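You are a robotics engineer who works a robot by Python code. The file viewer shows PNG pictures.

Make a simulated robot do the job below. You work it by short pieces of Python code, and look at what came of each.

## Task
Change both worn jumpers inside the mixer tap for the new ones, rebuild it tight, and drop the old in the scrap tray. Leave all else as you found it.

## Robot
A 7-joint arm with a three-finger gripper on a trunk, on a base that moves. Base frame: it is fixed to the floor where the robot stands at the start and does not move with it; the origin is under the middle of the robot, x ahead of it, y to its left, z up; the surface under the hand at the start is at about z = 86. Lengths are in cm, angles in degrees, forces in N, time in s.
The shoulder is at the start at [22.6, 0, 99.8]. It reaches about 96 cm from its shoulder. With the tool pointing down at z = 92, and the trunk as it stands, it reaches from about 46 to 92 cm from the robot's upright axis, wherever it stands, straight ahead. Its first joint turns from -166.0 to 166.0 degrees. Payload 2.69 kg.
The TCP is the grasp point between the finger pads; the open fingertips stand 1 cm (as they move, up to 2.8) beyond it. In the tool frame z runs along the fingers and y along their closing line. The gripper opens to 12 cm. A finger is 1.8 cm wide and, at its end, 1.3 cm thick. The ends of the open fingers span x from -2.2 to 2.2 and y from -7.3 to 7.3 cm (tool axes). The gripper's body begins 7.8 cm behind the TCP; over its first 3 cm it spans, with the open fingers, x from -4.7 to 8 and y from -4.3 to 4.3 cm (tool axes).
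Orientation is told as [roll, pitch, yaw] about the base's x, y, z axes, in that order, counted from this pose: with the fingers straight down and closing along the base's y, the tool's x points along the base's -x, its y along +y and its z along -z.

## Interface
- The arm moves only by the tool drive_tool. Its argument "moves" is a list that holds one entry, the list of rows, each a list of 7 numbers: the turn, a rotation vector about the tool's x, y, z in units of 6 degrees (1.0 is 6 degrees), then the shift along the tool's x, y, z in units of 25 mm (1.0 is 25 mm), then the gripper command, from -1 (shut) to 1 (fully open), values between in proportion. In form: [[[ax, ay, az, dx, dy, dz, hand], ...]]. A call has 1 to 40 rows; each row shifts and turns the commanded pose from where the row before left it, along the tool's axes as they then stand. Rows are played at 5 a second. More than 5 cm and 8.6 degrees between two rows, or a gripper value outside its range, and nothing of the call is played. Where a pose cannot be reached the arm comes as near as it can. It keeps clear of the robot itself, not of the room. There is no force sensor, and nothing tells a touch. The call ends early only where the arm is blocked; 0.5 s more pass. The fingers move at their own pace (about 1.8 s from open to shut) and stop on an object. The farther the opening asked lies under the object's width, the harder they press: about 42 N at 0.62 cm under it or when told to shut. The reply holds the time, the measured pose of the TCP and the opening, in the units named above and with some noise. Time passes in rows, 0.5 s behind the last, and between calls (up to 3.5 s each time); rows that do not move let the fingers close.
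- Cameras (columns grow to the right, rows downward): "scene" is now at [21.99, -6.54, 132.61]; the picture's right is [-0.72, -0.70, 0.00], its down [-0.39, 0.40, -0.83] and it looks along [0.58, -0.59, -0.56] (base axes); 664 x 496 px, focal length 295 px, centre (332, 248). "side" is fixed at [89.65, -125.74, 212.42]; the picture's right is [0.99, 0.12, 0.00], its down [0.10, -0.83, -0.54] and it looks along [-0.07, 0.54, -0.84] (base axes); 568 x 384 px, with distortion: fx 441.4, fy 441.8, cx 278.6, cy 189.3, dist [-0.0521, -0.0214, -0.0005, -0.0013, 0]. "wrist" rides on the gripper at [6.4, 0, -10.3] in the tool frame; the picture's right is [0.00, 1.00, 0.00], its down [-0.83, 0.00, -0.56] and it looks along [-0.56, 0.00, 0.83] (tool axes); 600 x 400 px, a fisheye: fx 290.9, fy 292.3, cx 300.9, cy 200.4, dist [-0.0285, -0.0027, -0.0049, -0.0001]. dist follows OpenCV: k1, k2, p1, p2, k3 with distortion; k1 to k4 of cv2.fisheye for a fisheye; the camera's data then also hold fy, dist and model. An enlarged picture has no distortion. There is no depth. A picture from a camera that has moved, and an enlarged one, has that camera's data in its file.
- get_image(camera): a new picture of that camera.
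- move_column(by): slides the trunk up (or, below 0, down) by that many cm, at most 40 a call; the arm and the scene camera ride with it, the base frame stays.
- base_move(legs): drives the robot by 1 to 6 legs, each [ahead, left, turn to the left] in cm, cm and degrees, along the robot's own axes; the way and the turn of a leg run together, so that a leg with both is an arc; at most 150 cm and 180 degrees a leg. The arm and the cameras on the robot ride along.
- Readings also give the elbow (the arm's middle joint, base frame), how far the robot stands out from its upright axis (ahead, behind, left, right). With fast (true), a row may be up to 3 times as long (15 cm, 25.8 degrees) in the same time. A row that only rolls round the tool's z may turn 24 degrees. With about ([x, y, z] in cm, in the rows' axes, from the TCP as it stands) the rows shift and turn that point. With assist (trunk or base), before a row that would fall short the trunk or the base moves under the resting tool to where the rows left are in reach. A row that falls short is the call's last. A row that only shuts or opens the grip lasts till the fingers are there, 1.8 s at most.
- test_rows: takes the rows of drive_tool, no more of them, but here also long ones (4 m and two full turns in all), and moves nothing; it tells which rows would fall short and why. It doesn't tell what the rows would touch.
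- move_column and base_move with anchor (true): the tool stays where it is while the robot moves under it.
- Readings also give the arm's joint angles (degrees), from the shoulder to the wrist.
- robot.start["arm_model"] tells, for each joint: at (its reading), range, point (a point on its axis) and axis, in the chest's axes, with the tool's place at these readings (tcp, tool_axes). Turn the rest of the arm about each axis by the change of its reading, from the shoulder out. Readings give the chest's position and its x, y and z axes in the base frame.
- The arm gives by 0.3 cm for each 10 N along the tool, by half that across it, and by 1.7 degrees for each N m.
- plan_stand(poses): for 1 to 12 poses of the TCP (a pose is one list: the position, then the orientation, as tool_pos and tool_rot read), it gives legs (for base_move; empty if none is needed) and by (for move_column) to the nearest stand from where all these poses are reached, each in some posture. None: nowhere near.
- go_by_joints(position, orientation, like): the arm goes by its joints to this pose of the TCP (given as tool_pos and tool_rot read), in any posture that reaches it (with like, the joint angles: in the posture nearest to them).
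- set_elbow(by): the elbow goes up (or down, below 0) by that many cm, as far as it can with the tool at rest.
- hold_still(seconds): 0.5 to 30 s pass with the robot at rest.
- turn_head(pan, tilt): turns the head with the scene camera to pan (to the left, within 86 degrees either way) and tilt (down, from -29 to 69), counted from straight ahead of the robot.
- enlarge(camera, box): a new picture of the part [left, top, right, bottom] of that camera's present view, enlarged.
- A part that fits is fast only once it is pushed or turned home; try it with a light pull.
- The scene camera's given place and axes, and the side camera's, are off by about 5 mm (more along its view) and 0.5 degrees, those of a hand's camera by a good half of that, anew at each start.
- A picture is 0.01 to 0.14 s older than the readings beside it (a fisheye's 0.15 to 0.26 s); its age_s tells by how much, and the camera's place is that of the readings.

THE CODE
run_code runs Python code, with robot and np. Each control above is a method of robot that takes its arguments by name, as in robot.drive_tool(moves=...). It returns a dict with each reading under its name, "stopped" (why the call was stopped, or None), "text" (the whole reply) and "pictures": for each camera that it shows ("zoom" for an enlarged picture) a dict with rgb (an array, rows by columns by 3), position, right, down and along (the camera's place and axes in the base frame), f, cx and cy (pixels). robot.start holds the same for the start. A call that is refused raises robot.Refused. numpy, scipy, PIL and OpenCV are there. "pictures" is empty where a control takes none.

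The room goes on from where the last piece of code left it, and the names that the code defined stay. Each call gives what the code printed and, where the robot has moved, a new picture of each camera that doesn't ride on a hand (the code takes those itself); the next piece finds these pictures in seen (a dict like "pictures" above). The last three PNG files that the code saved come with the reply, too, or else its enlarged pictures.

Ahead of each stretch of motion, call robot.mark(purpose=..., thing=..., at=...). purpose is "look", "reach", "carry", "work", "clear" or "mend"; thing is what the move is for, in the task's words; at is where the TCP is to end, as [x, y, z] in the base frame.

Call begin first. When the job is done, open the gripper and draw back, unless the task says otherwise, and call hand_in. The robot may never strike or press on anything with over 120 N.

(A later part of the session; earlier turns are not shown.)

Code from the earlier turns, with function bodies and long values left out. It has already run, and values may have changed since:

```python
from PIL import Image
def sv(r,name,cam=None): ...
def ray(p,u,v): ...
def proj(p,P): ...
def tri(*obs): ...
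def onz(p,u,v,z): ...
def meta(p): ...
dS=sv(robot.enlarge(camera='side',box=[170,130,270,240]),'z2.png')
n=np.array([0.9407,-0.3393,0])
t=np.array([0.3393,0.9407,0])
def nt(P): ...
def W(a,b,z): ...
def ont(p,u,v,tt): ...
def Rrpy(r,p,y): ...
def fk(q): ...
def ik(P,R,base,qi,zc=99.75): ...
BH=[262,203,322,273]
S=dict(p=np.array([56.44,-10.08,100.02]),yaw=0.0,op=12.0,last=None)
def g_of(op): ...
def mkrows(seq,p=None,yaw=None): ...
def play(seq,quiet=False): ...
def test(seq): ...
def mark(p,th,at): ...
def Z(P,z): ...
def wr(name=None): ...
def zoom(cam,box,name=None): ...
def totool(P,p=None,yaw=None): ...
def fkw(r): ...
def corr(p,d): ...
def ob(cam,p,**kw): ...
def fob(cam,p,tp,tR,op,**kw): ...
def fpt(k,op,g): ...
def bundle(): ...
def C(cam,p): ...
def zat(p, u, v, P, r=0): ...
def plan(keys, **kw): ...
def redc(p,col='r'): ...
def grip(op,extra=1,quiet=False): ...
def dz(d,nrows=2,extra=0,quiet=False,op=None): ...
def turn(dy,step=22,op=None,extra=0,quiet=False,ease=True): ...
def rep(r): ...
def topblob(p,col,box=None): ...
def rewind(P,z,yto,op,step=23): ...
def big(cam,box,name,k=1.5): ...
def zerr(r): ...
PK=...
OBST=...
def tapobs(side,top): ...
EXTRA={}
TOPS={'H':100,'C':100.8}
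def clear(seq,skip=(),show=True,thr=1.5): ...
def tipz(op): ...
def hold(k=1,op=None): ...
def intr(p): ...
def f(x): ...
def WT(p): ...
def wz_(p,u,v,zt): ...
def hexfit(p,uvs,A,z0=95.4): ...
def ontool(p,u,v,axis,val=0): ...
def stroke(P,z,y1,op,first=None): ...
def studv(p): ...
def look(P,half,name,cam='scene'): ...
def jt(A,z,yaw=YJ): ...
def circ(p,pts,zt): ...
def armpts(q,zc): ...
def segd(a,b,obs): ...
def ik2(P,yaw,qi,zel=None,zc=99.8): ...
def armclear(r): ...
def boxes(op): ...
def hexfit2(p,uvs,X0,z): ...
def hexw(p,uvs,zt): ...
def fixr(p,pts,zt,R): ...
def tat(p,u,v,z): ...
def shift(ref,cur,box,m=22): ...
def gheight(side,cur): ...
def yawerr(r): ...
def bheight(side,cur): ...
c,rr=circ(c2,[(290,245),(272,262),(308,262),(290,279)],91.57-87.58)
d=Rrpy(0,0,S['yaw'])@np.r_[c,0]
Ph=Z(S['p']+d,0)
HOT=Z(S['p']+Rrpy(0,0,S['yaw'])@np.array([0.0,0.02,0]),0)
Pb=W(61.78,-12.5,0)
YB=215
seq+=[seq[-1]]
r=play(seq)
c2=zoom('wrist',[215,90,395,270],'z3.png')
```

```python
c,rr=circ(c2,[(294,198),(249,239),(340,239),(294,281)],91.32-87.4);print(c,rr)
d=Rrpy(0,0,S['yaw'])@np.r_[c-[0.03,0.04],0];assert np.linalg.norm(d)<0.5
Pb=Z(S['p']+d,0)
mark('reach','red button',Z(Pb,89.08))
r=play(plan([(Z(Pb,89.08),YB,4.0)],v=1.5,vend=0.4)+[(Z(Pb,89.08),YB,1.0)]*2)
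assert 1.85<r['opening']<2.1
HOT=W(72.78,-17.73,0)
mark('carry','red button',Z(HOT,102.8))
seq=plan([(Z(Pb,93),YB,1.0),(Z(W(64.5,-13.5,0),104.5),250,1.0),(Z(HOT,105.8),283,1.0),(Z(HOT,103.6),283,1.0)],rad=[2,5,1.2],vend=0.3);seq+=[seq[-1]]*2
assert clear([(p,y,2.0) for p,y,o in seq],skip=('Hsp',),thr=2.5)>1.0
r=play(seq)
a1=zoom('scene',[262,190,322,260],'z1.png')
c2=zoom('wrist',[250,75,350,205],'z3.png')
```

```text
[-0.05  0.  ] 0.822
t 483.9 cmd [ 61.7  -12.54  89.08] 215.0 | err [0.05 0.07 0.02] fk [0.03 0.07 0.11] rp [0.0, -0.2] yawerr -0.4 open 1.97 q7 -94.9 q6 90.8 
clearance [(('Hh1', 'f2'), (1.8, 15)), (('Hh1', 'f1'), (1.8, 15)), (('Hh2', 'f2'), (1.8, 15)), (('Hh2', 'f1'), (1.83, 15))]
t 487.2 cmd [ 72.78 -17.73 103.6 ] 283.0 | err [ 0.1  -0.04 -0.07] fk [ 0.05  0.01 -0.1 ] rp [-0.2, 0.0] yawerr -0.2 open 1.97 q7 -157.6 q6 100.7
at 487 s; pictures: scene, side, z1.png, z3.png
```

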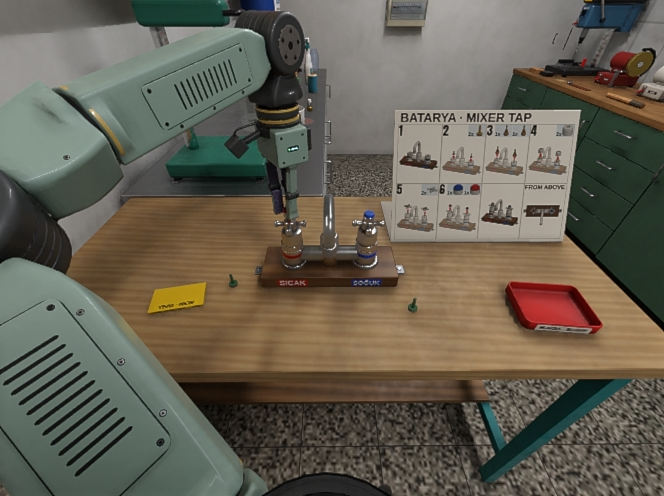

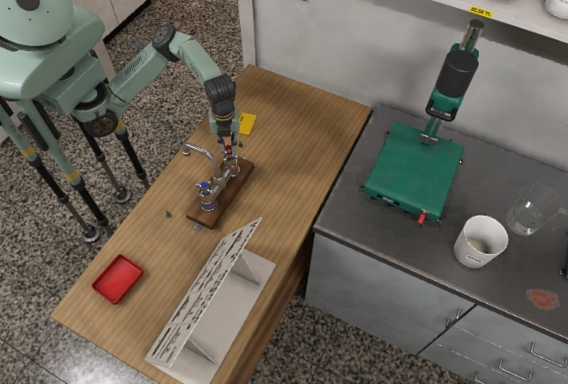

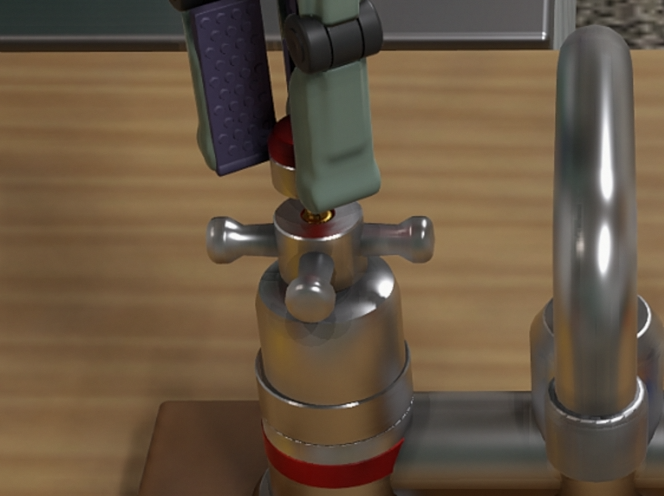

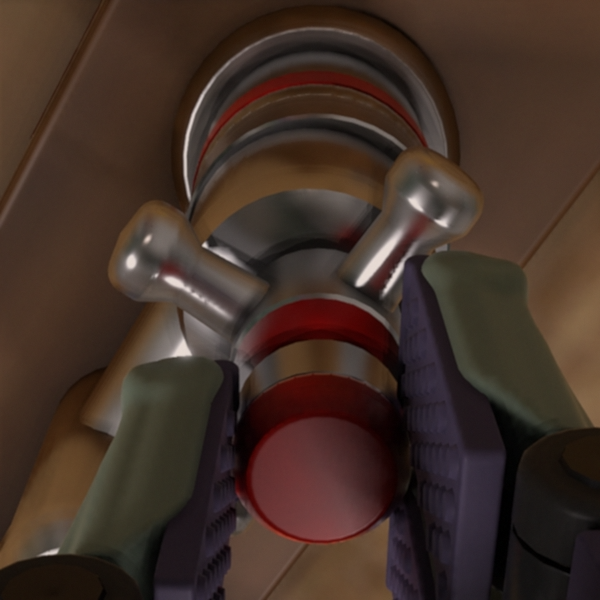

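```python
za=103.52
ch=fixr(c2,[(320,293),(258,316),(385,319),(234,352)],za-99.17,1.18);cr=fixr(c2,[(316,114),(187,215),(230,147),(400,143)],za-94.27,2.17)
cb=fixr(c2,[(320,338),(264,357),(377,358)],3.29,1.04);print(ch,cr,cb,circ(c2,[(321,416),(249,479),(395,479),(321,541)],1.68))
pS=C('scene',a1);print('scene: button left',zat(pS,271,178,W(72.9,0,0)),'hub left',zat(pS,274,218,W(72.9,0,0)),'stud',zat(pS,317,212,W(72.9,0,0)))
dd=0.5*(ch+cr)-cb;print(dd);assert np.linalg.norm(dd)<0.25
HOT=Z(S['p']+Rrpy(0,0,S['yaw'])@np.r_[dd,0],0);print(nt(HOT))
r=play([(Z(HOT,z),283,1.0) for z in (103.5,103.25,103.0,102.8,102.7,102.7)])
zc=S['p'][2]+zerr(r);print('rests at',zc)
c2=zoom('wrist',[250,75,350,205],'z3.png')
if zc<103.05:
    mark('work','red button',Z(HOT,102.45))
    r=play(stroke(HOT,102.6,-43,1.0))
    r=play([(Z(HOT,103.15),-43,1.0)]*2);print(zerr(r))
a1=zoom('scene',BH,'z1.png');bheight('H',a1)
```

```text
[-0.03  0.04] [-0.02  0.02] [-0.04  0.03] (array([-0.04,  0.04]), 0.819)
scene: button left [ 72.9  -16.57 100.36] hub left [ 72.9  -16.51  99.07] stud [ 72.9  -17.69  99.26]
[0.015 0.   ]
[ 72.77 -17.72   0.  ]
t 488.5 cmd [ 72.77 -17.72 102.7 ] 283.0 | err [0.09 0.1  0.15] fk [ 0.   -0.08  0.03] rp [-0.2, -0.1] yawerr -0.2 open 1.97 q7 -157.9 q6 99.9 
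rests at 102.79154454117815
t 492.1 cmd [ 72.77 -17.72 102.6 ] -43.0 | err [-0.02 -0.08  0.16] fk [ 0.02 -0.12  0.09] rp [-0.1, -0.2] yawerr -0.1 open 1.97 q7 163.1 q6 109.4 
t 492.6 cmd [ 72.77 -17.72 103.15] -43.0 | err [-0.01 -0.09 -0.38] fk [ 0.06 -0.08 -0.41] rp [-0.2, 0.0] yawerr -0.1 open 1.97 q7 163.0 q6 109.5 
-0.39510967991631674
  button above old height 0.356 (-2.54, 0.99)
at 493 s; pictures: scene, side, z3.png, z1.png
```

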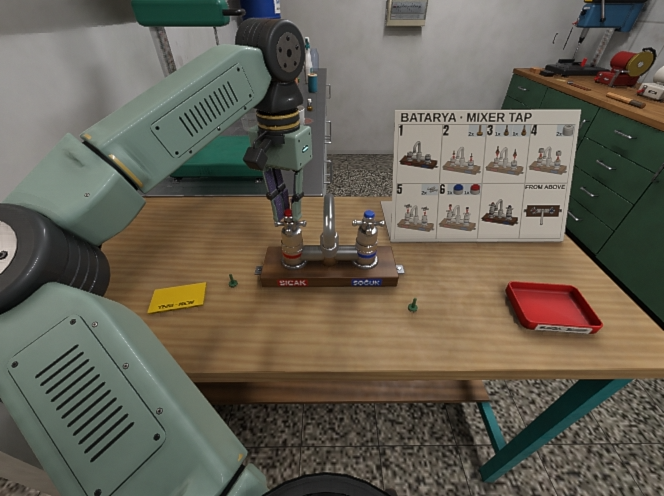

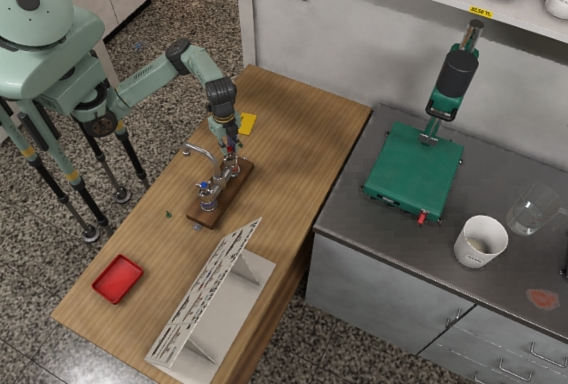

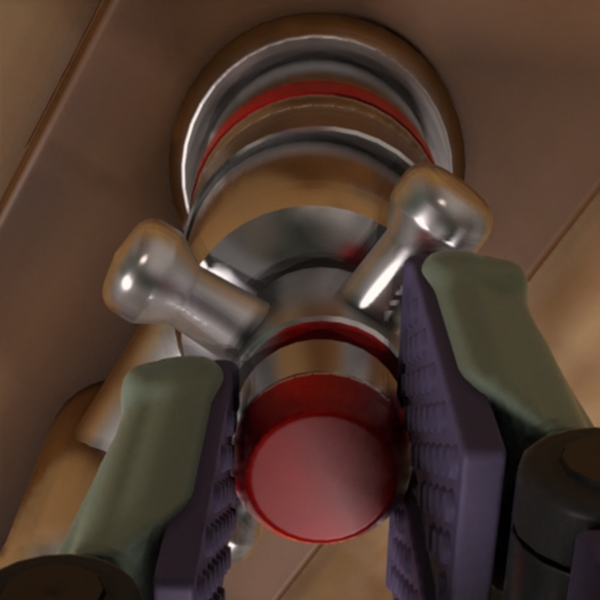

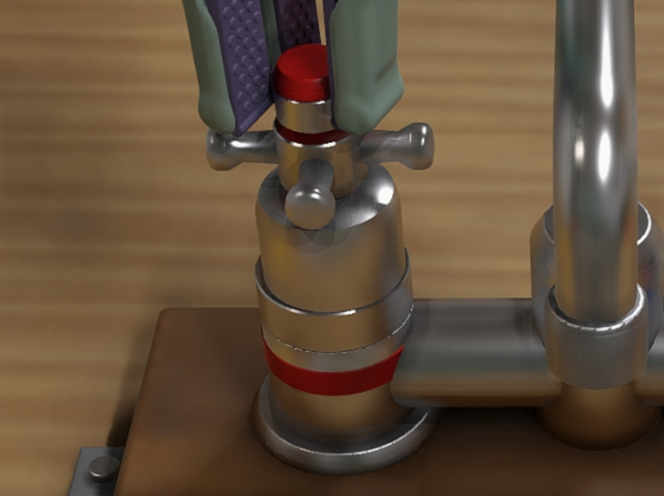

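```python
for i in range(3):
    zg=102.45+0.31-0.09*i
    r=play(([(Z(HOT,102.82),-43,1.0)] if i==0 else [])+rewind(HOT,zg,285,3.4)+[(Z(HOT,zg),285,1.0)],quiet=True)
    r=play(stroke(HOT,zg-0.17,-43,1.0))
    a1=zoom('scene',BH,'z1.png');h=bheight('H',a1)
    if yawerr(r)>0.6: break
```

```text
t 501.5 cmd [ 72.77 -17.72 102.59] -43.0 | err [ 0.09 -0.13 -0.04] fk [ 0.01 -0.16 -0.12] rp [-0.4, 0.3] yawerr -0.2 open 2.01 q7 162.8 q6 110.3 
  button above old height 0.233 (-0.77, 1.0)
t 510.3 cmd [ 72.77 -17.72 102.5 ] -43.0 | err [ 0.14 -0.02  0.12] fk [ 0.18 -0.02  0.04] rp [-0.3, 0.1] yawerr -0.3 open 1.97 q7 162.5 q6 110.8 
  button above old height 0.144 (-0.79, 1.0)
t 519.1 cmd [ 72.77 -17.72 102.41] -43.0 | err [ 0.14 -0.06  0.13] fk [ 0.18 -0.1   0.04] rp [0.1, 0.0] yawerr 0.0 open 1.97 q7 162.3 q6 110.5 
  button above old height 0.033 (1.63, 0.99)
at 519 s; pictures: scene, side, z1.png
```

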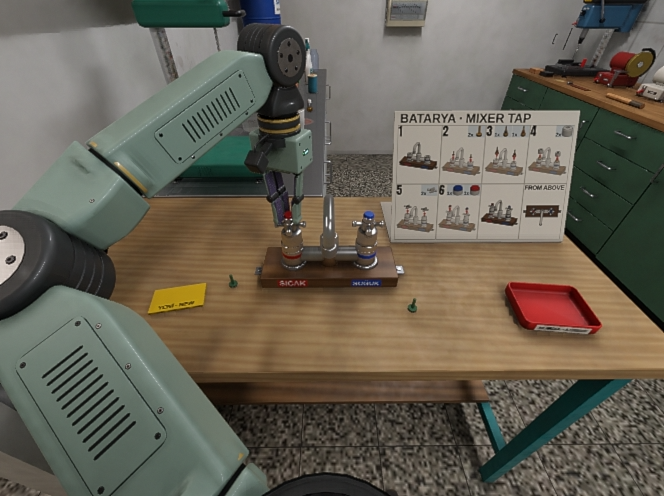

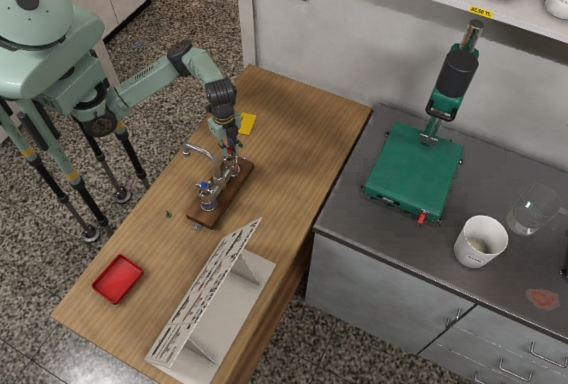

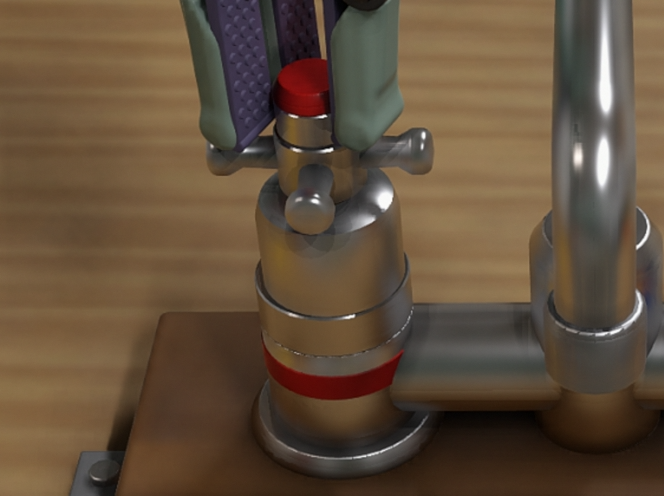

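```python
r=play(rewind(HOT,102.47,285,3.4)+[(Z(HOT,102.47),285,0.0),(Z(HOT,102.47),285,0.0)])
r=play(stroke(HOT,102.38,170,0.0))
for i in range(2):
    r=play([(Z(HOT,102.36),S['yaw']-a,0.0) for a in (8,20,32,44,55)])
c2=zoom('wrist',[250,75,350,205],'z3.png')
a1=zoom('scene',BH,'z1.png')
```

```text
t 524.5 cmd [ 72.77 -17.72 102.47] 285.0 | err [ 0.09  0.08 -0.01] fk [ 0.04  0.02 -0.05] rp [-0.2, -0.1] yawerr 0.2 open 2.0 q7 -160.2 q6 99.0 
t 526.3 cmd [ 72.77 -17.72 102.38] 170.0 | err [ 0.19  0.09 -0.01] fk [ 0.2  -0.03 -0.09] rp [-0.2, -0.1] yawerr 0.1 open 2.0 q7 -50.3 q6 109.3 
t 527.7 cmd [ 72.77 -17.72 102.36] 115.0 | err [0.16 0.05 0.  ] fk [ 0.16 -0.13  0.06] rp [0.2, 0.2] yawerr 0.5 open 1.95 q7 4.4 q6 109.1 
t 529.1 cmd [ 72.77 -17.72 102.36] 60.0 | err [ 0.1  -0.22  0.01] fk [0.16 0.02 0.12] rp [-0.1, 0.1] yawerr 0.6 open 1.95 q7 59.0 q6 109.2
at 529 s; pictures: scene, side, z3.png, z1.png
```

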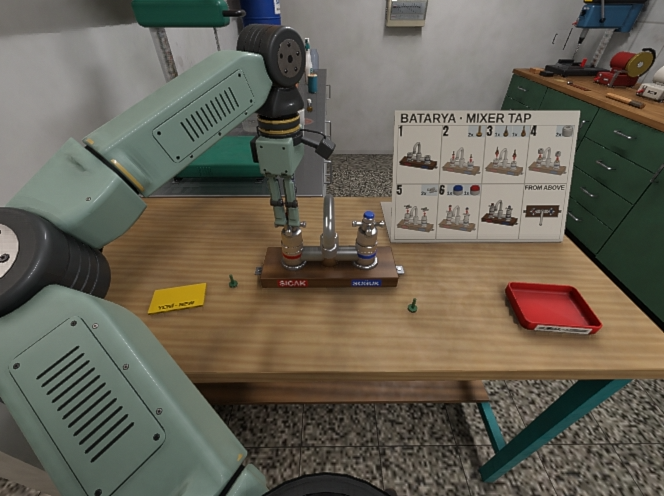

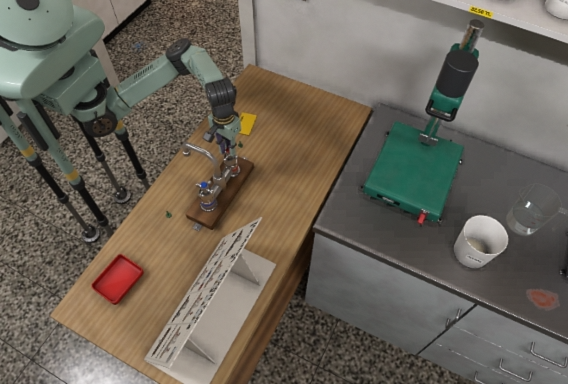

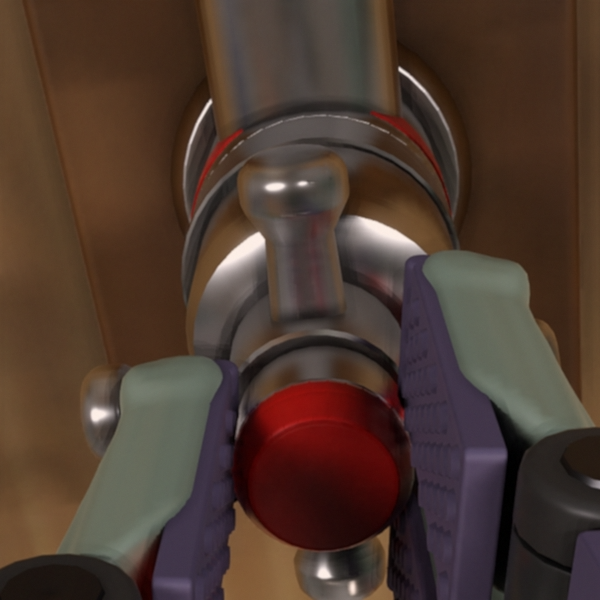

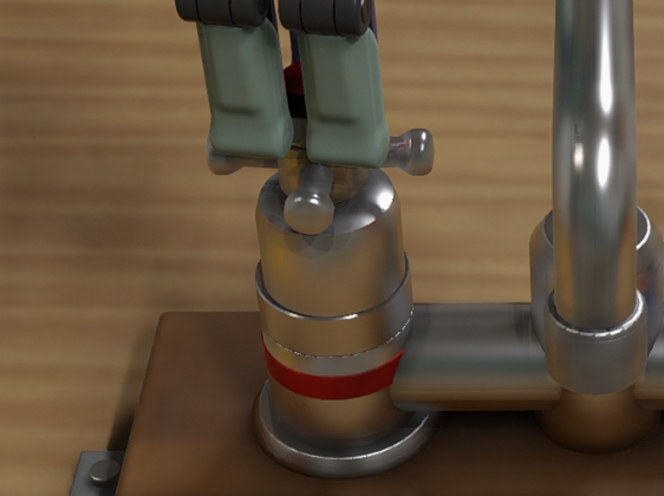

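```python
mark('clear','red button',Z(HOT,105.5))
r=play([(Z(HOT,102.42),60,3.6)],quiet=True)
TOPS['H']=100.8
YK=70.2
Po=jt(W(68.65,-5.3,0),90.3,YK)
mark('reach','worn jumper, hot side',Po)
seq=plan([(Z(HOT,105.6),60,3.6),(Z(Po,104)-2.5*t+0.8*n,YK,2.0),(Z(Po,96),YK,2.0),(Z(Po,92.6),YK,2.0)],rad=[1.3,4,1.5],vend=0.4);seq+=[seq[-1]]*2
assert clear(seq+[(Po,YK,2.0)],skip=('Hsp','oH'),thr=3)>0.5
r=play(seq);armclear(r)
c2=zoom('wrist',[245,100,365,220],'z2.png')
a1=zoom('scene',BH,'z1.png');bheight('H',a1)
```

```text
clearance [(('Hh1', 'f2'), (1.05, 0)), (('Hh1', 'f1'), (1.05, 0)), (('Hh2', 'f2'), (1.54, 0)), (('Hh2', 'f1'), (1.7, 0))]
t 532.4 cmd [68.65 -4.65 92.6 ] 70.2 | err [ 0.08 -0.07  0.06] fk [0.03 0.01 0.09] rp [0.0, 0.2] yawerr 0.4 open 1.94 q7 63.8 q6 98.0 
elbow [ 35.2   7.9 110.1] forearm axis to spout 22.4 elbow to spout 41.9 upper 34.4
  button above old height -0.021 (2.08, 1.0)
at 532 s; pictures: scene, side, z2.png, z1.png
```

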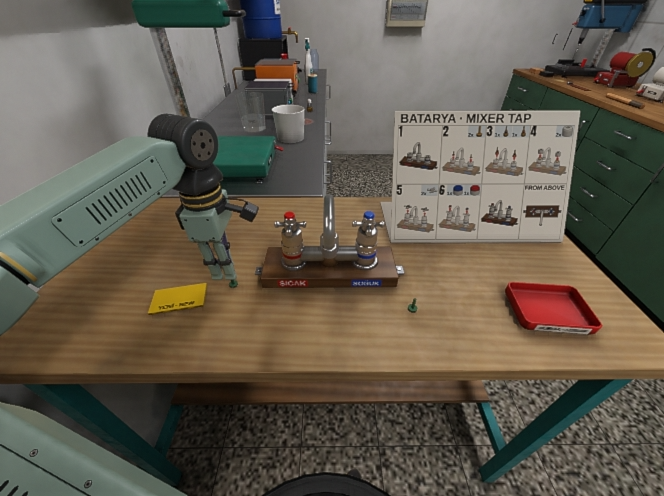

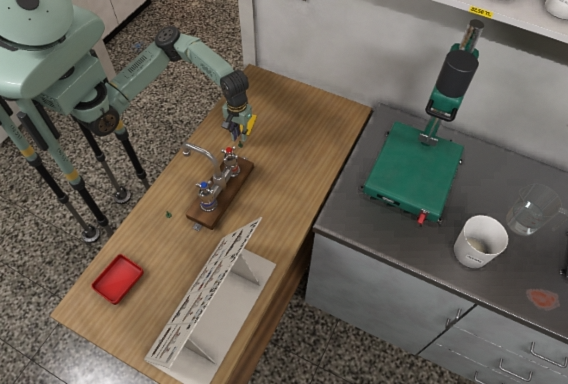

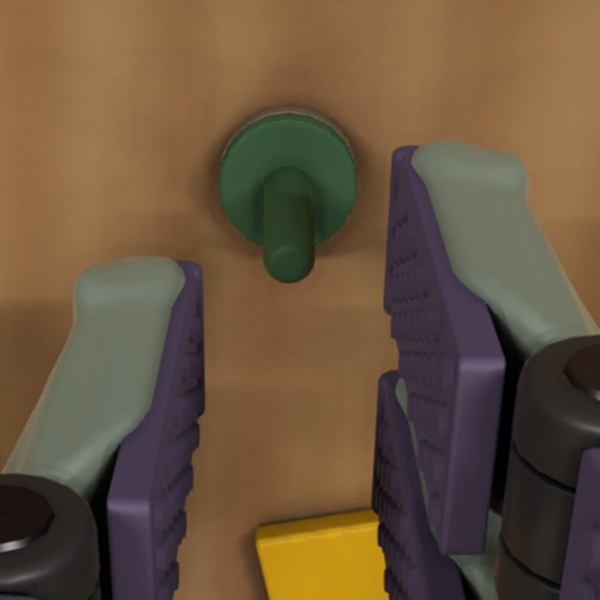

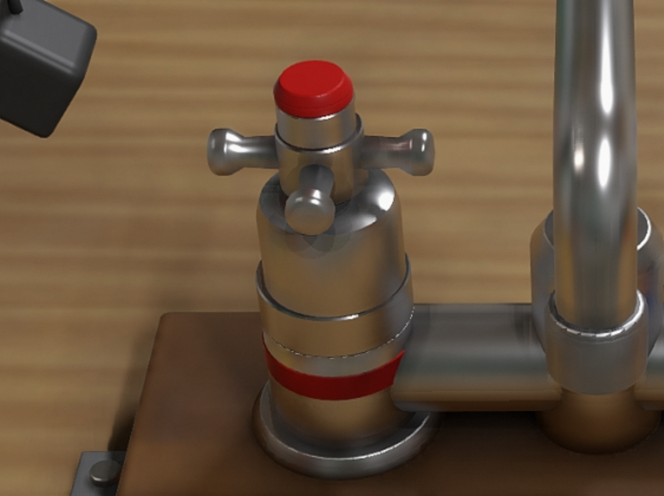

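```python
st=wz_(c2,288,263,92.65-88.9);dc=circ(c2,[(288,113),(221,180),(356,180)],92.65-86.35);print(st,dc)
dd=0.5*(st[:2]+dc[0])-[0.63,-0.01];print(dd);assert np.linalg.norm(dd)<0.4
Po=Z(S['p']+Rrpy(0,0,S['yaw'])@np.r_[dd,0],90.3)
mark('reach','worn jumper, hot side',Po)
seq=plan([(Po,YK,2.0)],v=1.5,vend=0.35);seq+=[seq[-1]]
r=play(seq)
c2=zoom('wrist',[245,100,365,220],'z2.png')
pS=C('scene',seen['scene']);tz=zoom('scene',[495,270,610,345],'z1.png');pT=C('scene',tz)
for P_ in [W(66.9,-60.9,88.4),W(66,-73.1,88.4),W(56.6,-72.1,88.4),W(57.8,-60.1,88.4),W(61,-67.5,86.1)]: print(proj(pT,P_).round())
```

```text
[ 0.49 -0.06  3.75] (array([ 0.52, -0.05]), 0.871)
[-0.125 -0.045]
t 533.3 cmd [68.7  -4.53 90.3 ] 70.2 | err [ 0.08 -0.05 -0.13] fk [ 0.02 -0.05  0.08] rp [0.0, 0.2] yawerr 0.4 open 1.94 q7 63.4 q6 96.3 
[[76. 97.]]
[[442. 114.]]
[[607. 345.]]
[[189. 315.]]
[[333. 275.]]
at 533 s; pictures: scene, side, z2.png, z1.png
```

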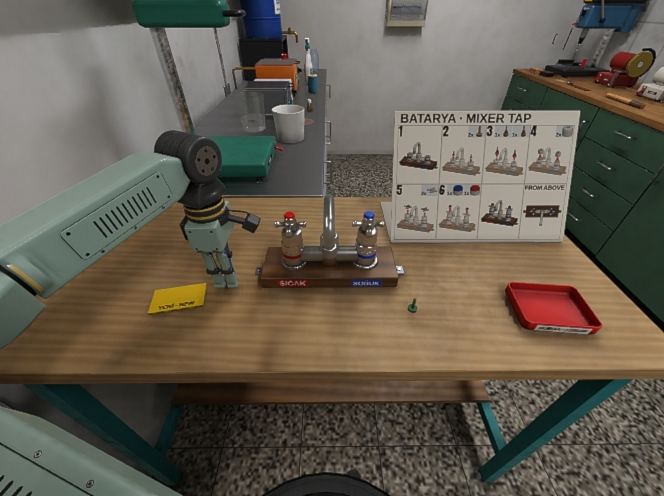

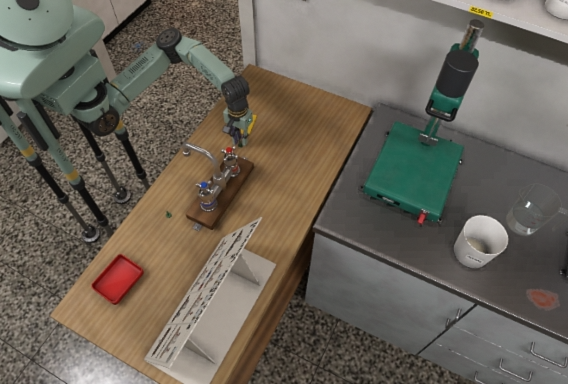

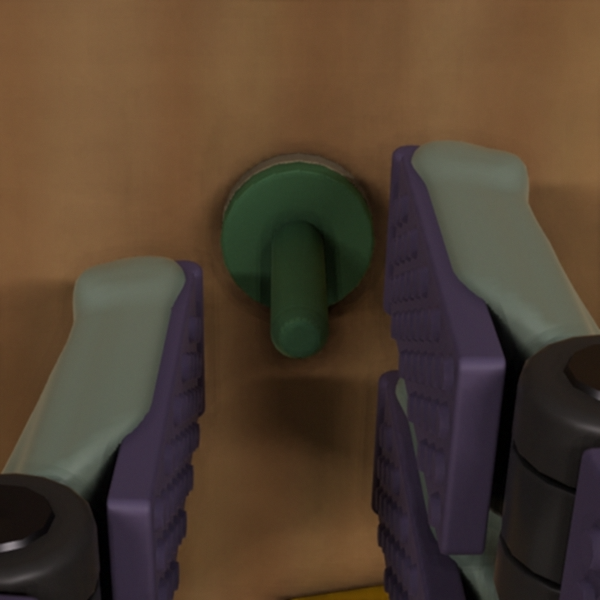

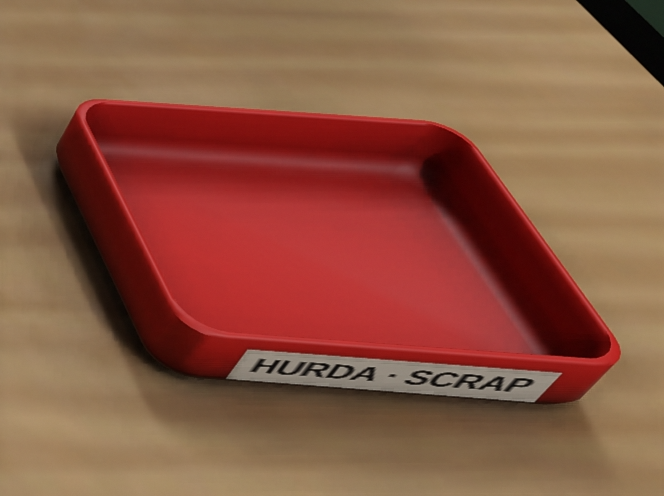

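```python
P=S['p']+Rrpy(0,0,S['yaw'])@np.array([0.06,0.03,0])
r=play([(P,YK,2.0),(P,YK,0.25),(P,YK,0.25),(P,YK,0.25)])
assert 0.5<r['opening']<0.7
del EXTRA['oH']
T1=W(61.3,-69,0)
mark('carry','worn jumper, hot side',jt(T1,93,YK))
seq=plan([(Z(P,95.5),YK,0.25),(W(54.6,-17,105),YK,0.25),(W(54.6,-32,106),YK,0.25),(jt(T1,106,YK)+3*t,YK,0.25),(jt(T1,100,YK),YK,0.25)],rad=[2,5,5,4],vend=0.6,v=4.5,acc=1.1)
assert clear([(p,y,0.6) for p,y,o in seq],thr=3)>1.2
tr=robot.test_rows(moves=[mkrows(seq)])['text'];print(len(seq),tr);assert 'every row' in tr
r=play(seq);armclear(r)
c2=zoom('wrist',[185,30,425,270],'z2.png')
```

```text
t 534.8 cmd [68.67 -4.59 90.3 ] 70.2 | err [ 0.11  0.01 -0.11] fk [0.05 0.01 0.08] rp [0.0, 0.2] yawerr 0.4 open 0.6 q7 63.4 q6 96.3 
clearance [(('Hh2', 'cam'), (2.92, 0))]
22 every row is in reach
t 539.7 cmd [ 61.3  -68.35 100.  ] 70.2 | err [ 0.39 -0.   -0.03] fk [ 0.47  0.06 -0.05] rp [0.0, 0.1] yawerr 0.4 open 0.6 q7 3.1 q6 101.6 
elbow [ 56.2 -33.5 114.8] forearm axis to spout 13.7 elbow to spout 13.7 upper 13.7
at 540 s; pictures: scene, side, z2.png
```

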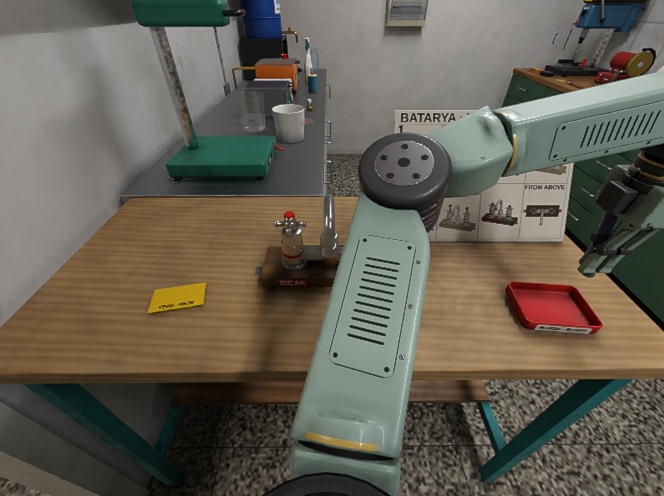

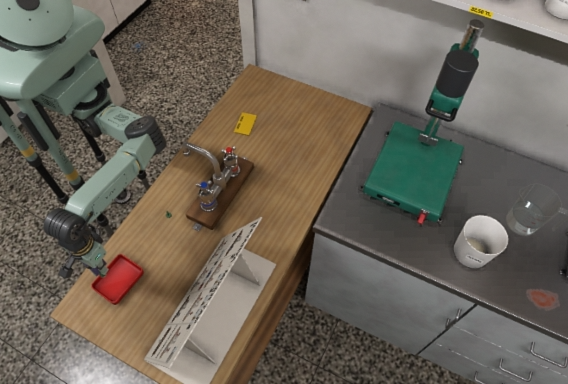

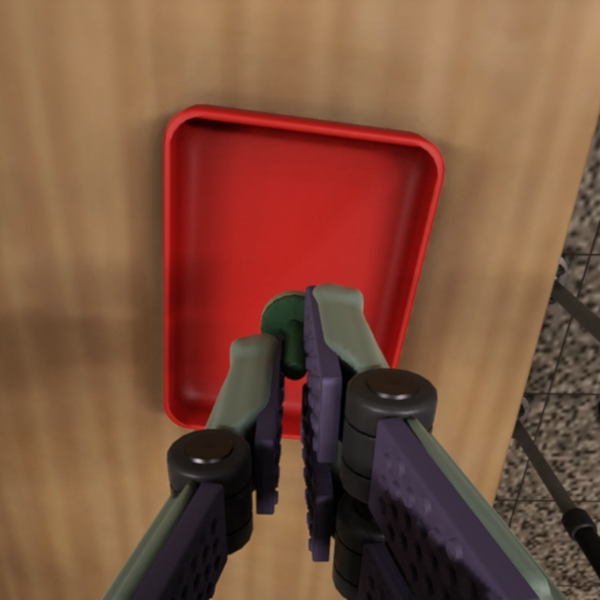

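```python
r=play(plan([(jt(T1,91.7,YK),YK,0.25)],v=3,vend=0.6));armclear(r)
mark('clear','worn jumper, hot side',jt(T1,96,YK))
r=play(hold(1,2.0),quiet=True)
el=r['elbow'];print(nt(el))
Po=jt(PK['oC']-0.15*t-0.15*n,90.3,YK)
seq=plan([(jt(T1,98,YK),YK,2.0),(jt(W(60.5,-62,0),103,YK),YK,2.0),(Z(Po,102)-3*t-1*n,YK,2.0),(Z(Po,96),YK,2.0),(Z(Po,92.6),YK,2.0)],rad=[3,4,4,1.5],vend=0.4);seq+=[seq[-1]]*2
# predicted elbow clearance on the way, with a low elbow (4 cm under the present lie)
q=np.array(r['joint angles']);dzl=el[2]-S['p'][2]
for P_,y_,o_ in seq[::2]:
    q=ik2(P_,y_,q,el[2]+0.45*(P_[2]-S['p'][2])-1.5);sh,e_,w_=armpts(q,99.8);print(nt(P_).round(0),nt(e_).round(0),round(segd(e_,e_,OBST),1),round(segd(e_,w_,OBST),1))
c2=zoom('wrist',[185,30,425,270],'z2.png')
```

```text
t 541.0 cmd [ 61.3  -68.35  91.7 ] 70.2 | err [ 0.36  0.03 -0.15] fk [ 0.4   0.03 -0.11] rp [0.0, 0.1] yawerr 0.4 open 0.6 q7 0.0 q6 94.3 
elbow [ 58.  -32.5 111.2] forearm axis to spout 10.0 elbow to spout 10.0 upper 10.0
[ 58.08 -32.35 111.32]
[ 61. -68.  93.] [ 58. -33. 110.] 9.5 9.5
[ 61. -68.  98.] [ 58. -33. 113.] 11.2 11.2
[ 61. -61. 102.] [ 58. -27. 115.] 10.2 10.2
[ 61. -54. 103.] [ 57. -20. 115.] 11.8 11.4
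[ 61. -46. 102.] [ 55. -12. 114.] 17.2 13.5
[ 62. -41.  97.] [ 53.  -7. 112.] 20.7 11.7
[ 62. -40.  93.] [ 53.  -6. 111.] 21.0 9.2
[ 62. -40.  93.] [ 53.  -6. 110.] 20.9 8.8
at 542 s; pictures: scene, side, z2.png
```

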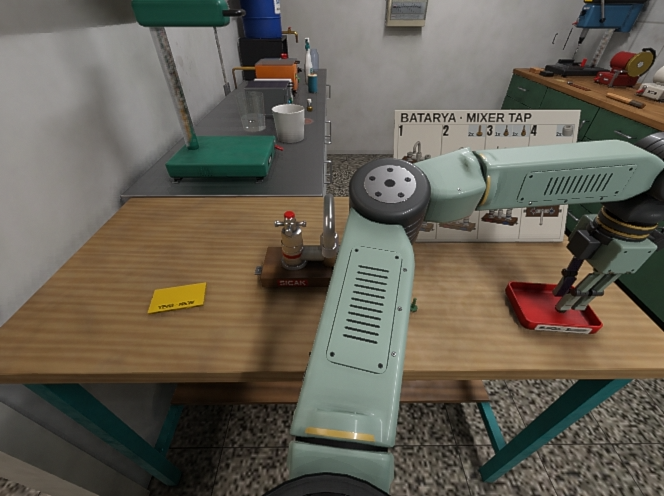

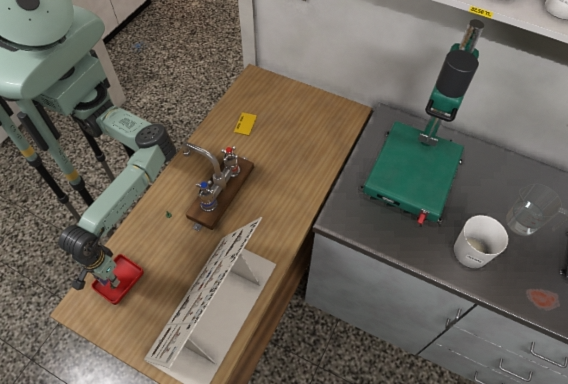

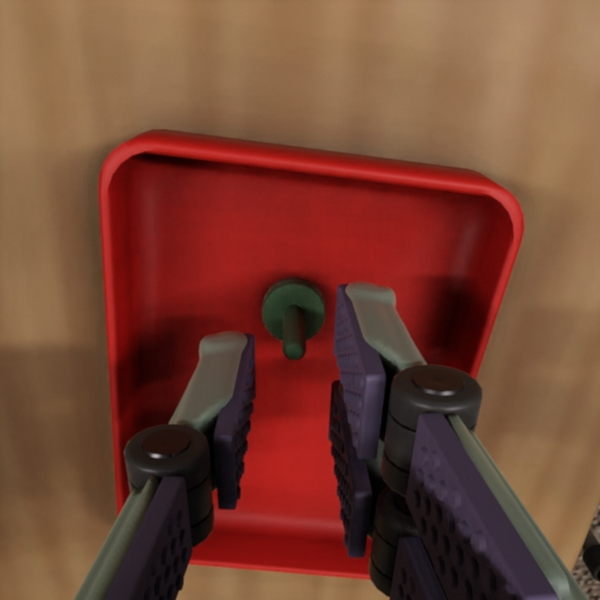

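```python
mark('reach','worn jumper, cold side',Po)
assert clear(seq+[(Po,YK,2.0)],skip=('oC',),thr=3)>1.0
r=play(seq);armclear(r)
c2=zoom('wrist',[245,100,365,220],'z2.png')
```

```text
clearance (('Ch1', 'body'), (5.27, 16))
t 545.1 cmd [ 62.15 -40.5   92.6 ] 70.2 | err [ 0.3  -0.02  0.04] fk [ 0.3   0.04 -0.09] rp [0.0, 0.1] yawerr 0.4 open 2.01 q7 8.7 q6 98.1 
elbow [ 53.5  -5.9 109.6] forearm axis to spout 8.4 elbow to spout 20.7 upper 20.1
at 545 s; pictures: scene, side, z2.png
```

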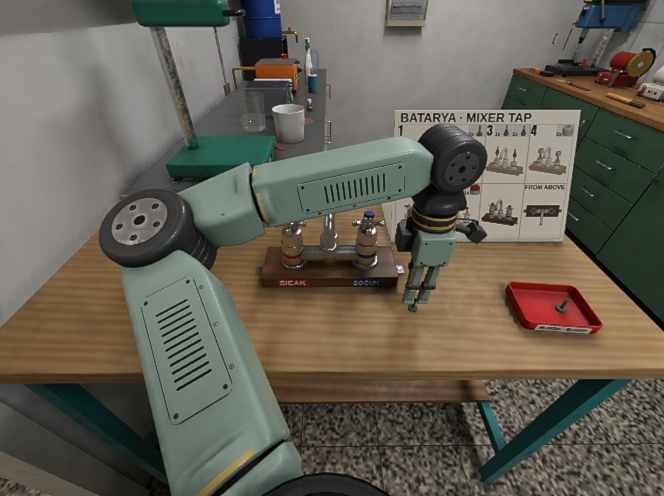

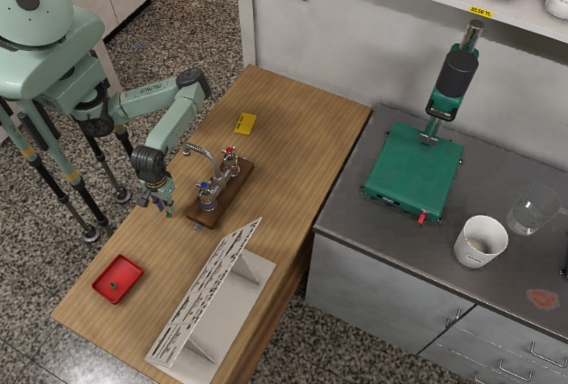

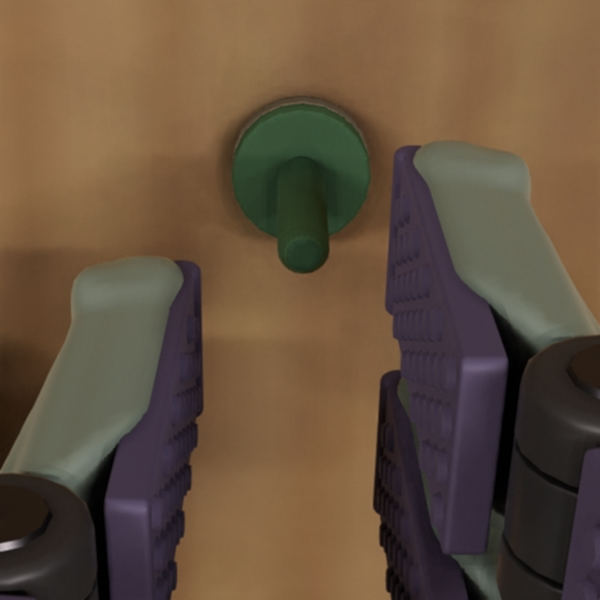

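```python
st=wz_(c2,303,253,92.6-88.9);dc=circ(c2,[(302,104),(234,170),(370,170)],92.6-86.35);print(st,dc)
dd=0.5*(st[:2]+dc[0])-[0.58,-0.03];print(dd);assert np.linalg.norm(dd)<0.4
Po=Z(S['p']+Rrpy(0,0,S['yaw'])@np.r_[dd,0],90.3)
mark('reach','worn jumper, cold side',Po)
seq=plan([(Po,YK,2.0)],v=1.5,vend=0.35);seq+=[seq[-1]]
r=play(seq);armclear(r)
c2=zoom('wrist',[245,100,365,220],'z2.png')
```

```text
[0.64 0.11 3.7 ] (array([0.65, 0.12]), 0.871)
[0.065 0.145]
t 546.1 cmd [ 62.01 -40.57  90.3 ] 70.2 | err [ 0.19 -0.18  0.01] fk [ 0.35  0.   -0.12] rp [0.0, 0.1] yawerr 0.4 open 2.01 q7 8.0 q6 96.3 
elbow [ 53.7  -5.8 108.6] forearm axis to spout 7.0 elbow to spout 20.5 upper 19.9
at 546 s; pictures: scene, side, z2.png
```

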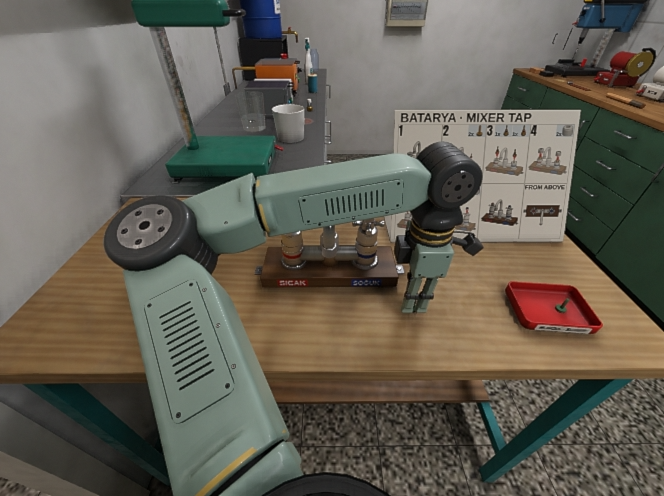

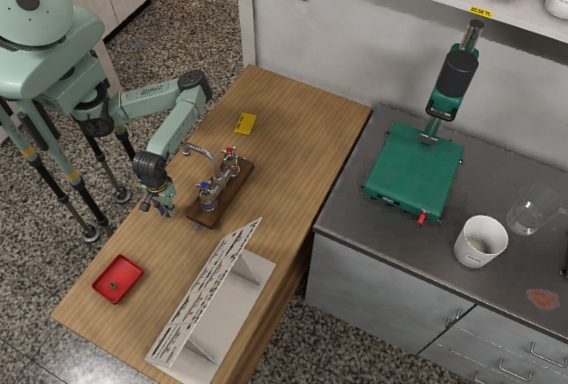

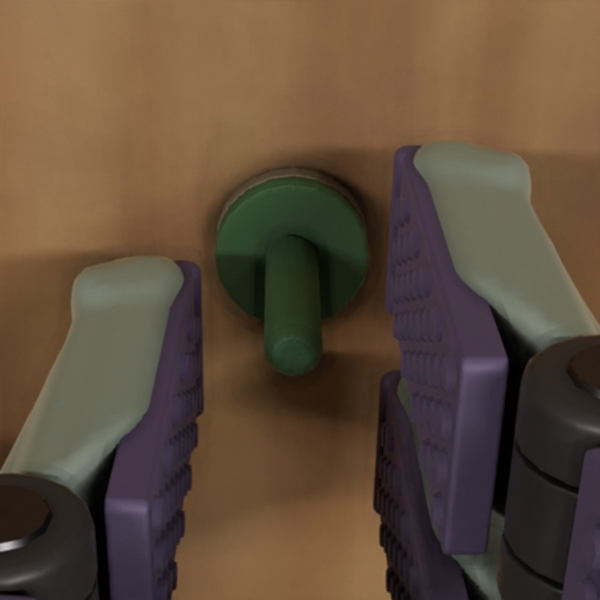

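```python
P=S['p']+Rrpy(0,0,S['yaw'])@np.array([-0.1,0.0,0])
r=play([(P,YK,2.0),(P,YK,0.25),(P,YK,0.25),(P,YK,0.25)])
assert 0.5<r['opening']<0.7
del EXTRA['oC']
T2=W(58.9,-68.6,0)
mark('carry','worn jumper, cold side',jt(T2,92.6,YK))
seq=plan([(Z(P,96),YK,0.25),(Z(P,105)-5*t-1.5*n,YK,0.25),(jt(T2,105.5,YK)+3*t,YK,0.25),(jt(T2,99,YK),YK,0.25)],rad=[2,5,4],vend=0.8,v=4.0,acc=1.1)
assert clear([(p,y,0.6) for p,y,o in seq],thr=3)>1.2
tr=robot.test_rows(moves=[mkrows(seq)])['text'];assert 'every row' in tr
r=play(seq);armclear(r)
q=ik2(jt(T2,92.6,YK),YK,np.array(r['joint angles']),r['elbow'][2]-3.2);sh,e_,w_=armpts(q,99.8);print(nt(e_),segd(e_,e_,OBST))
c2=zoom('wrist',[185,30,425,270],'z2.png')
if segd(e_,e_,OBST)>8.6:
    r=play(plan([(jt(T2,92.6,YK),YK,0.25)],v=3,vend=0.6));armclear(r)
    c2=zoom('wrist',[185,30,425,270],'z3.png')
```

```text
t 547.4 cmd [ 62.01 -40.47  90.3 ] 70.2 | err [ 0.19 -0.07  0.07] fk [ 0.34 -0.01 -0.11] rp [0.0, 0.1] yawerr 0.4 open 0.58 q7 8.1 q6 96.3 
clearance (('Ch1', 'body'), (5.34, 0))
t 550.6 cmd [ 58.9  -67.95  99.  ] 70.2 | err [ 0.2  -0.15  0.03] fk [ 0.28 -0.12 -0.09] rp [0.0, -0.1] yawerr 0.2 open 0.58 q7 -1.1 q6 99.1 
elbow [ 56.3 -32.6 115.4] forearm axis to spout 13.5 elbow to spout 13.5 upper 13.5
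[ 57.89 -32.03 112.01] 10.176802891123637
t 552.0 cmd [ 58.9  -67.95  92.6 ] 70.2 | err [ 0.18 -0.03 -0.01] fk [ 0.34 -0.07 -0.08] rp [0.0, 0.0] yawerr 0.3 open 0.58 q7 -3.2 q6 93.4 
elbow [ 57.7 -31.9 112.6] forearm axis to spout 10.6 elbow to spout 10.6 upper 10.6
at 552 s; pictures: scene, side, z2.png, z3.png
```

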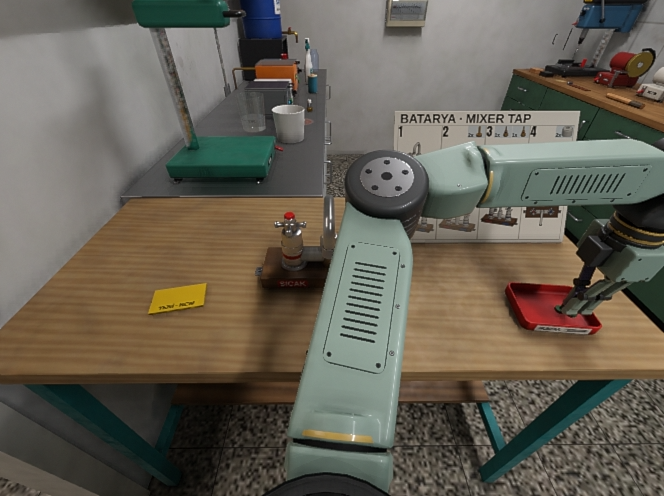

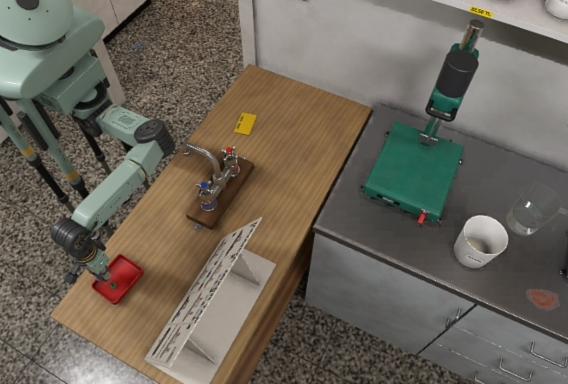

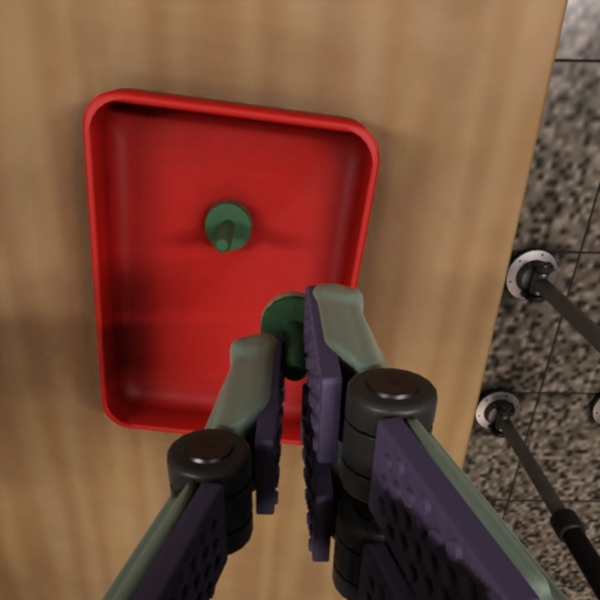

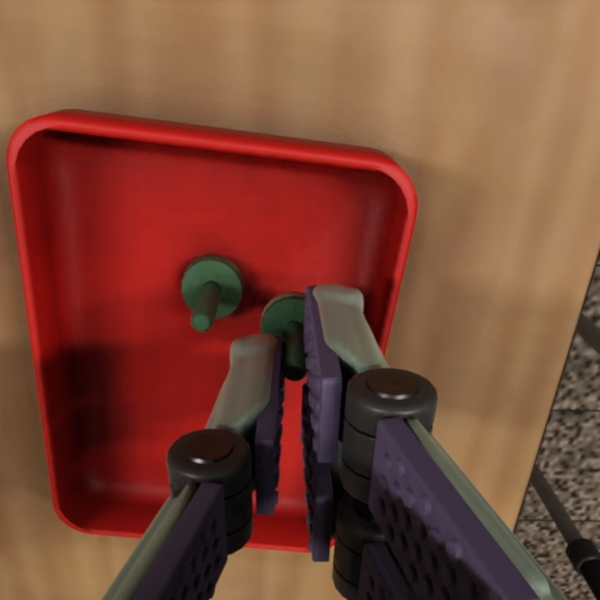

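```python
Pe=jt(T2,106,YK)-2*n-2*t
mark('clear','worn jumper, cold side',Pe)
r=play(hold(1,2.0),quiet=True)
r=play(plan([(jt(T2,96,YK),YK,2.0),(Pe,YK,12.0)],rad=2,vend=0.6,v=3)+[(Pe,YK,12.0)]*3);armclear(r)
c2=zoom('wrist',[200,20,400,220],'z1.png')
b1=big('side',[170,130,270,240],'z2.png',1.6)
d1=robot.get_image(camera='side')['pictures']['side']
Image.fromarray(np.vstack([robot.start['pictures']['side']['rgb'],d1['rgb']])).save('z3.png')
print('spout',shift(dS,b1,(140,35,280,160),10),'cold',shift(dS,b1,(195,170,275,285),10),'hot',shift(dS,b1,(285,55,355,165),10))
```

```text
t 554.8 cmd [ 56.9  -69.95 106.  ] 70.2 | err [ 0.29 -0.06  0.08] fk [ 0.23 -0.12 -0.03] rp [0.2, 0.2] yawerr 0.3 open 11.92 q7 -0.1 q6 105.7 
elbow [ 53.8 -35.8 118.2] forearm axis to spout 18.3 elbow to spout 18.3 upper 18.0
spout (-0.01, 0.72) cold (0.13, 0.9) hot (0.16, 0.93)
at 555 s; pictures: scene, side, z1.png, z2.png, z3.png
```

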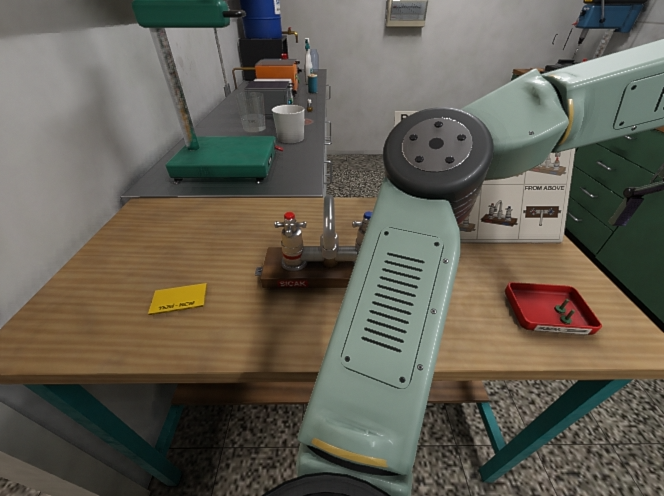

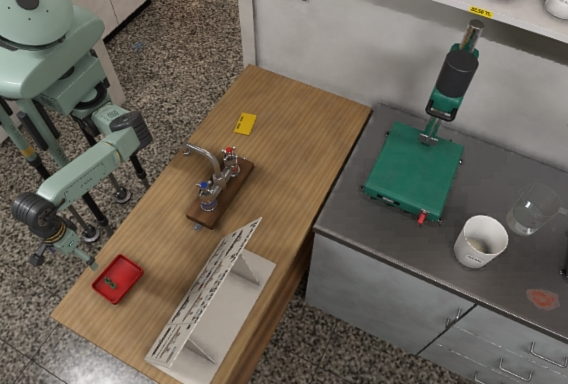

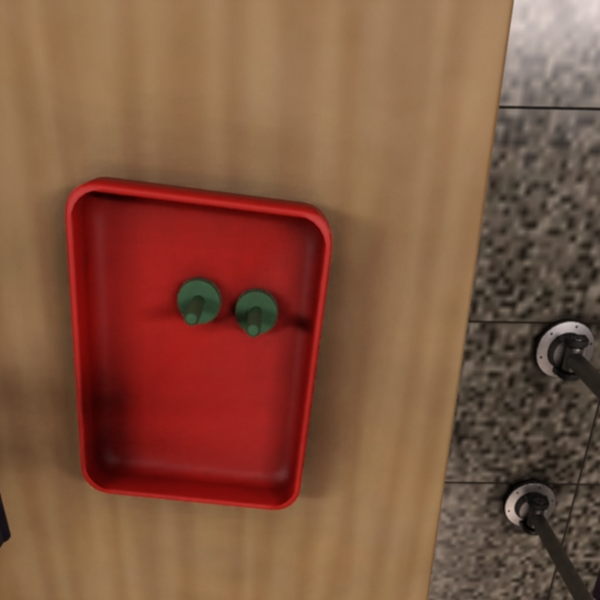

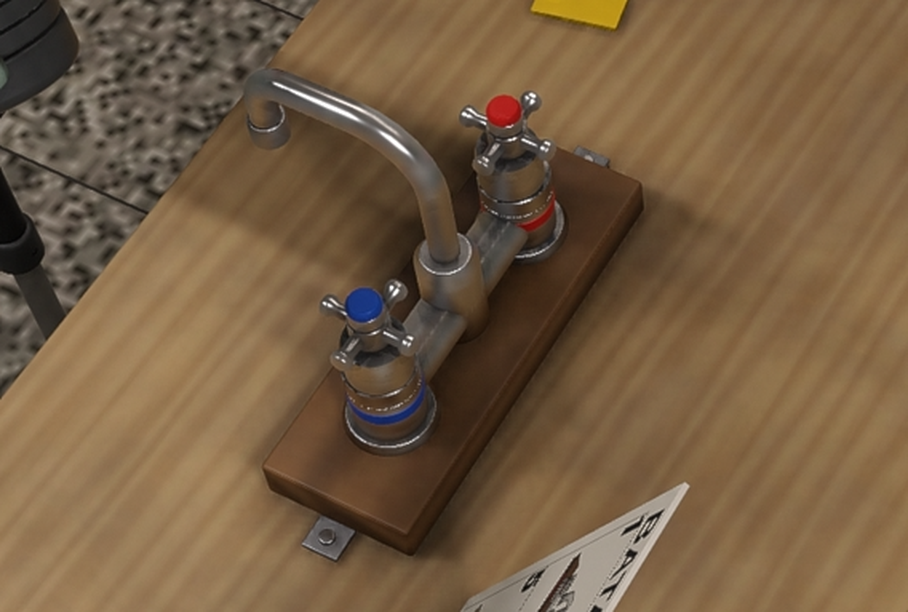

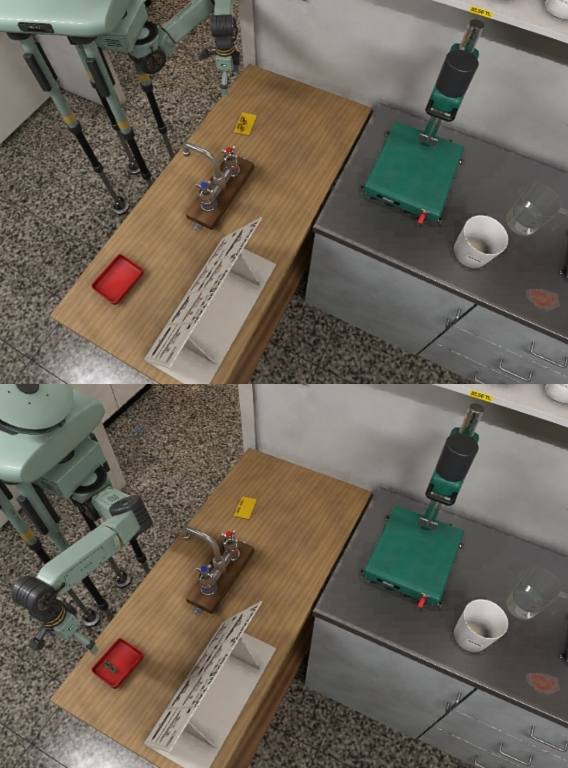

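Request:
hand_in()

```text
Handed in.
```

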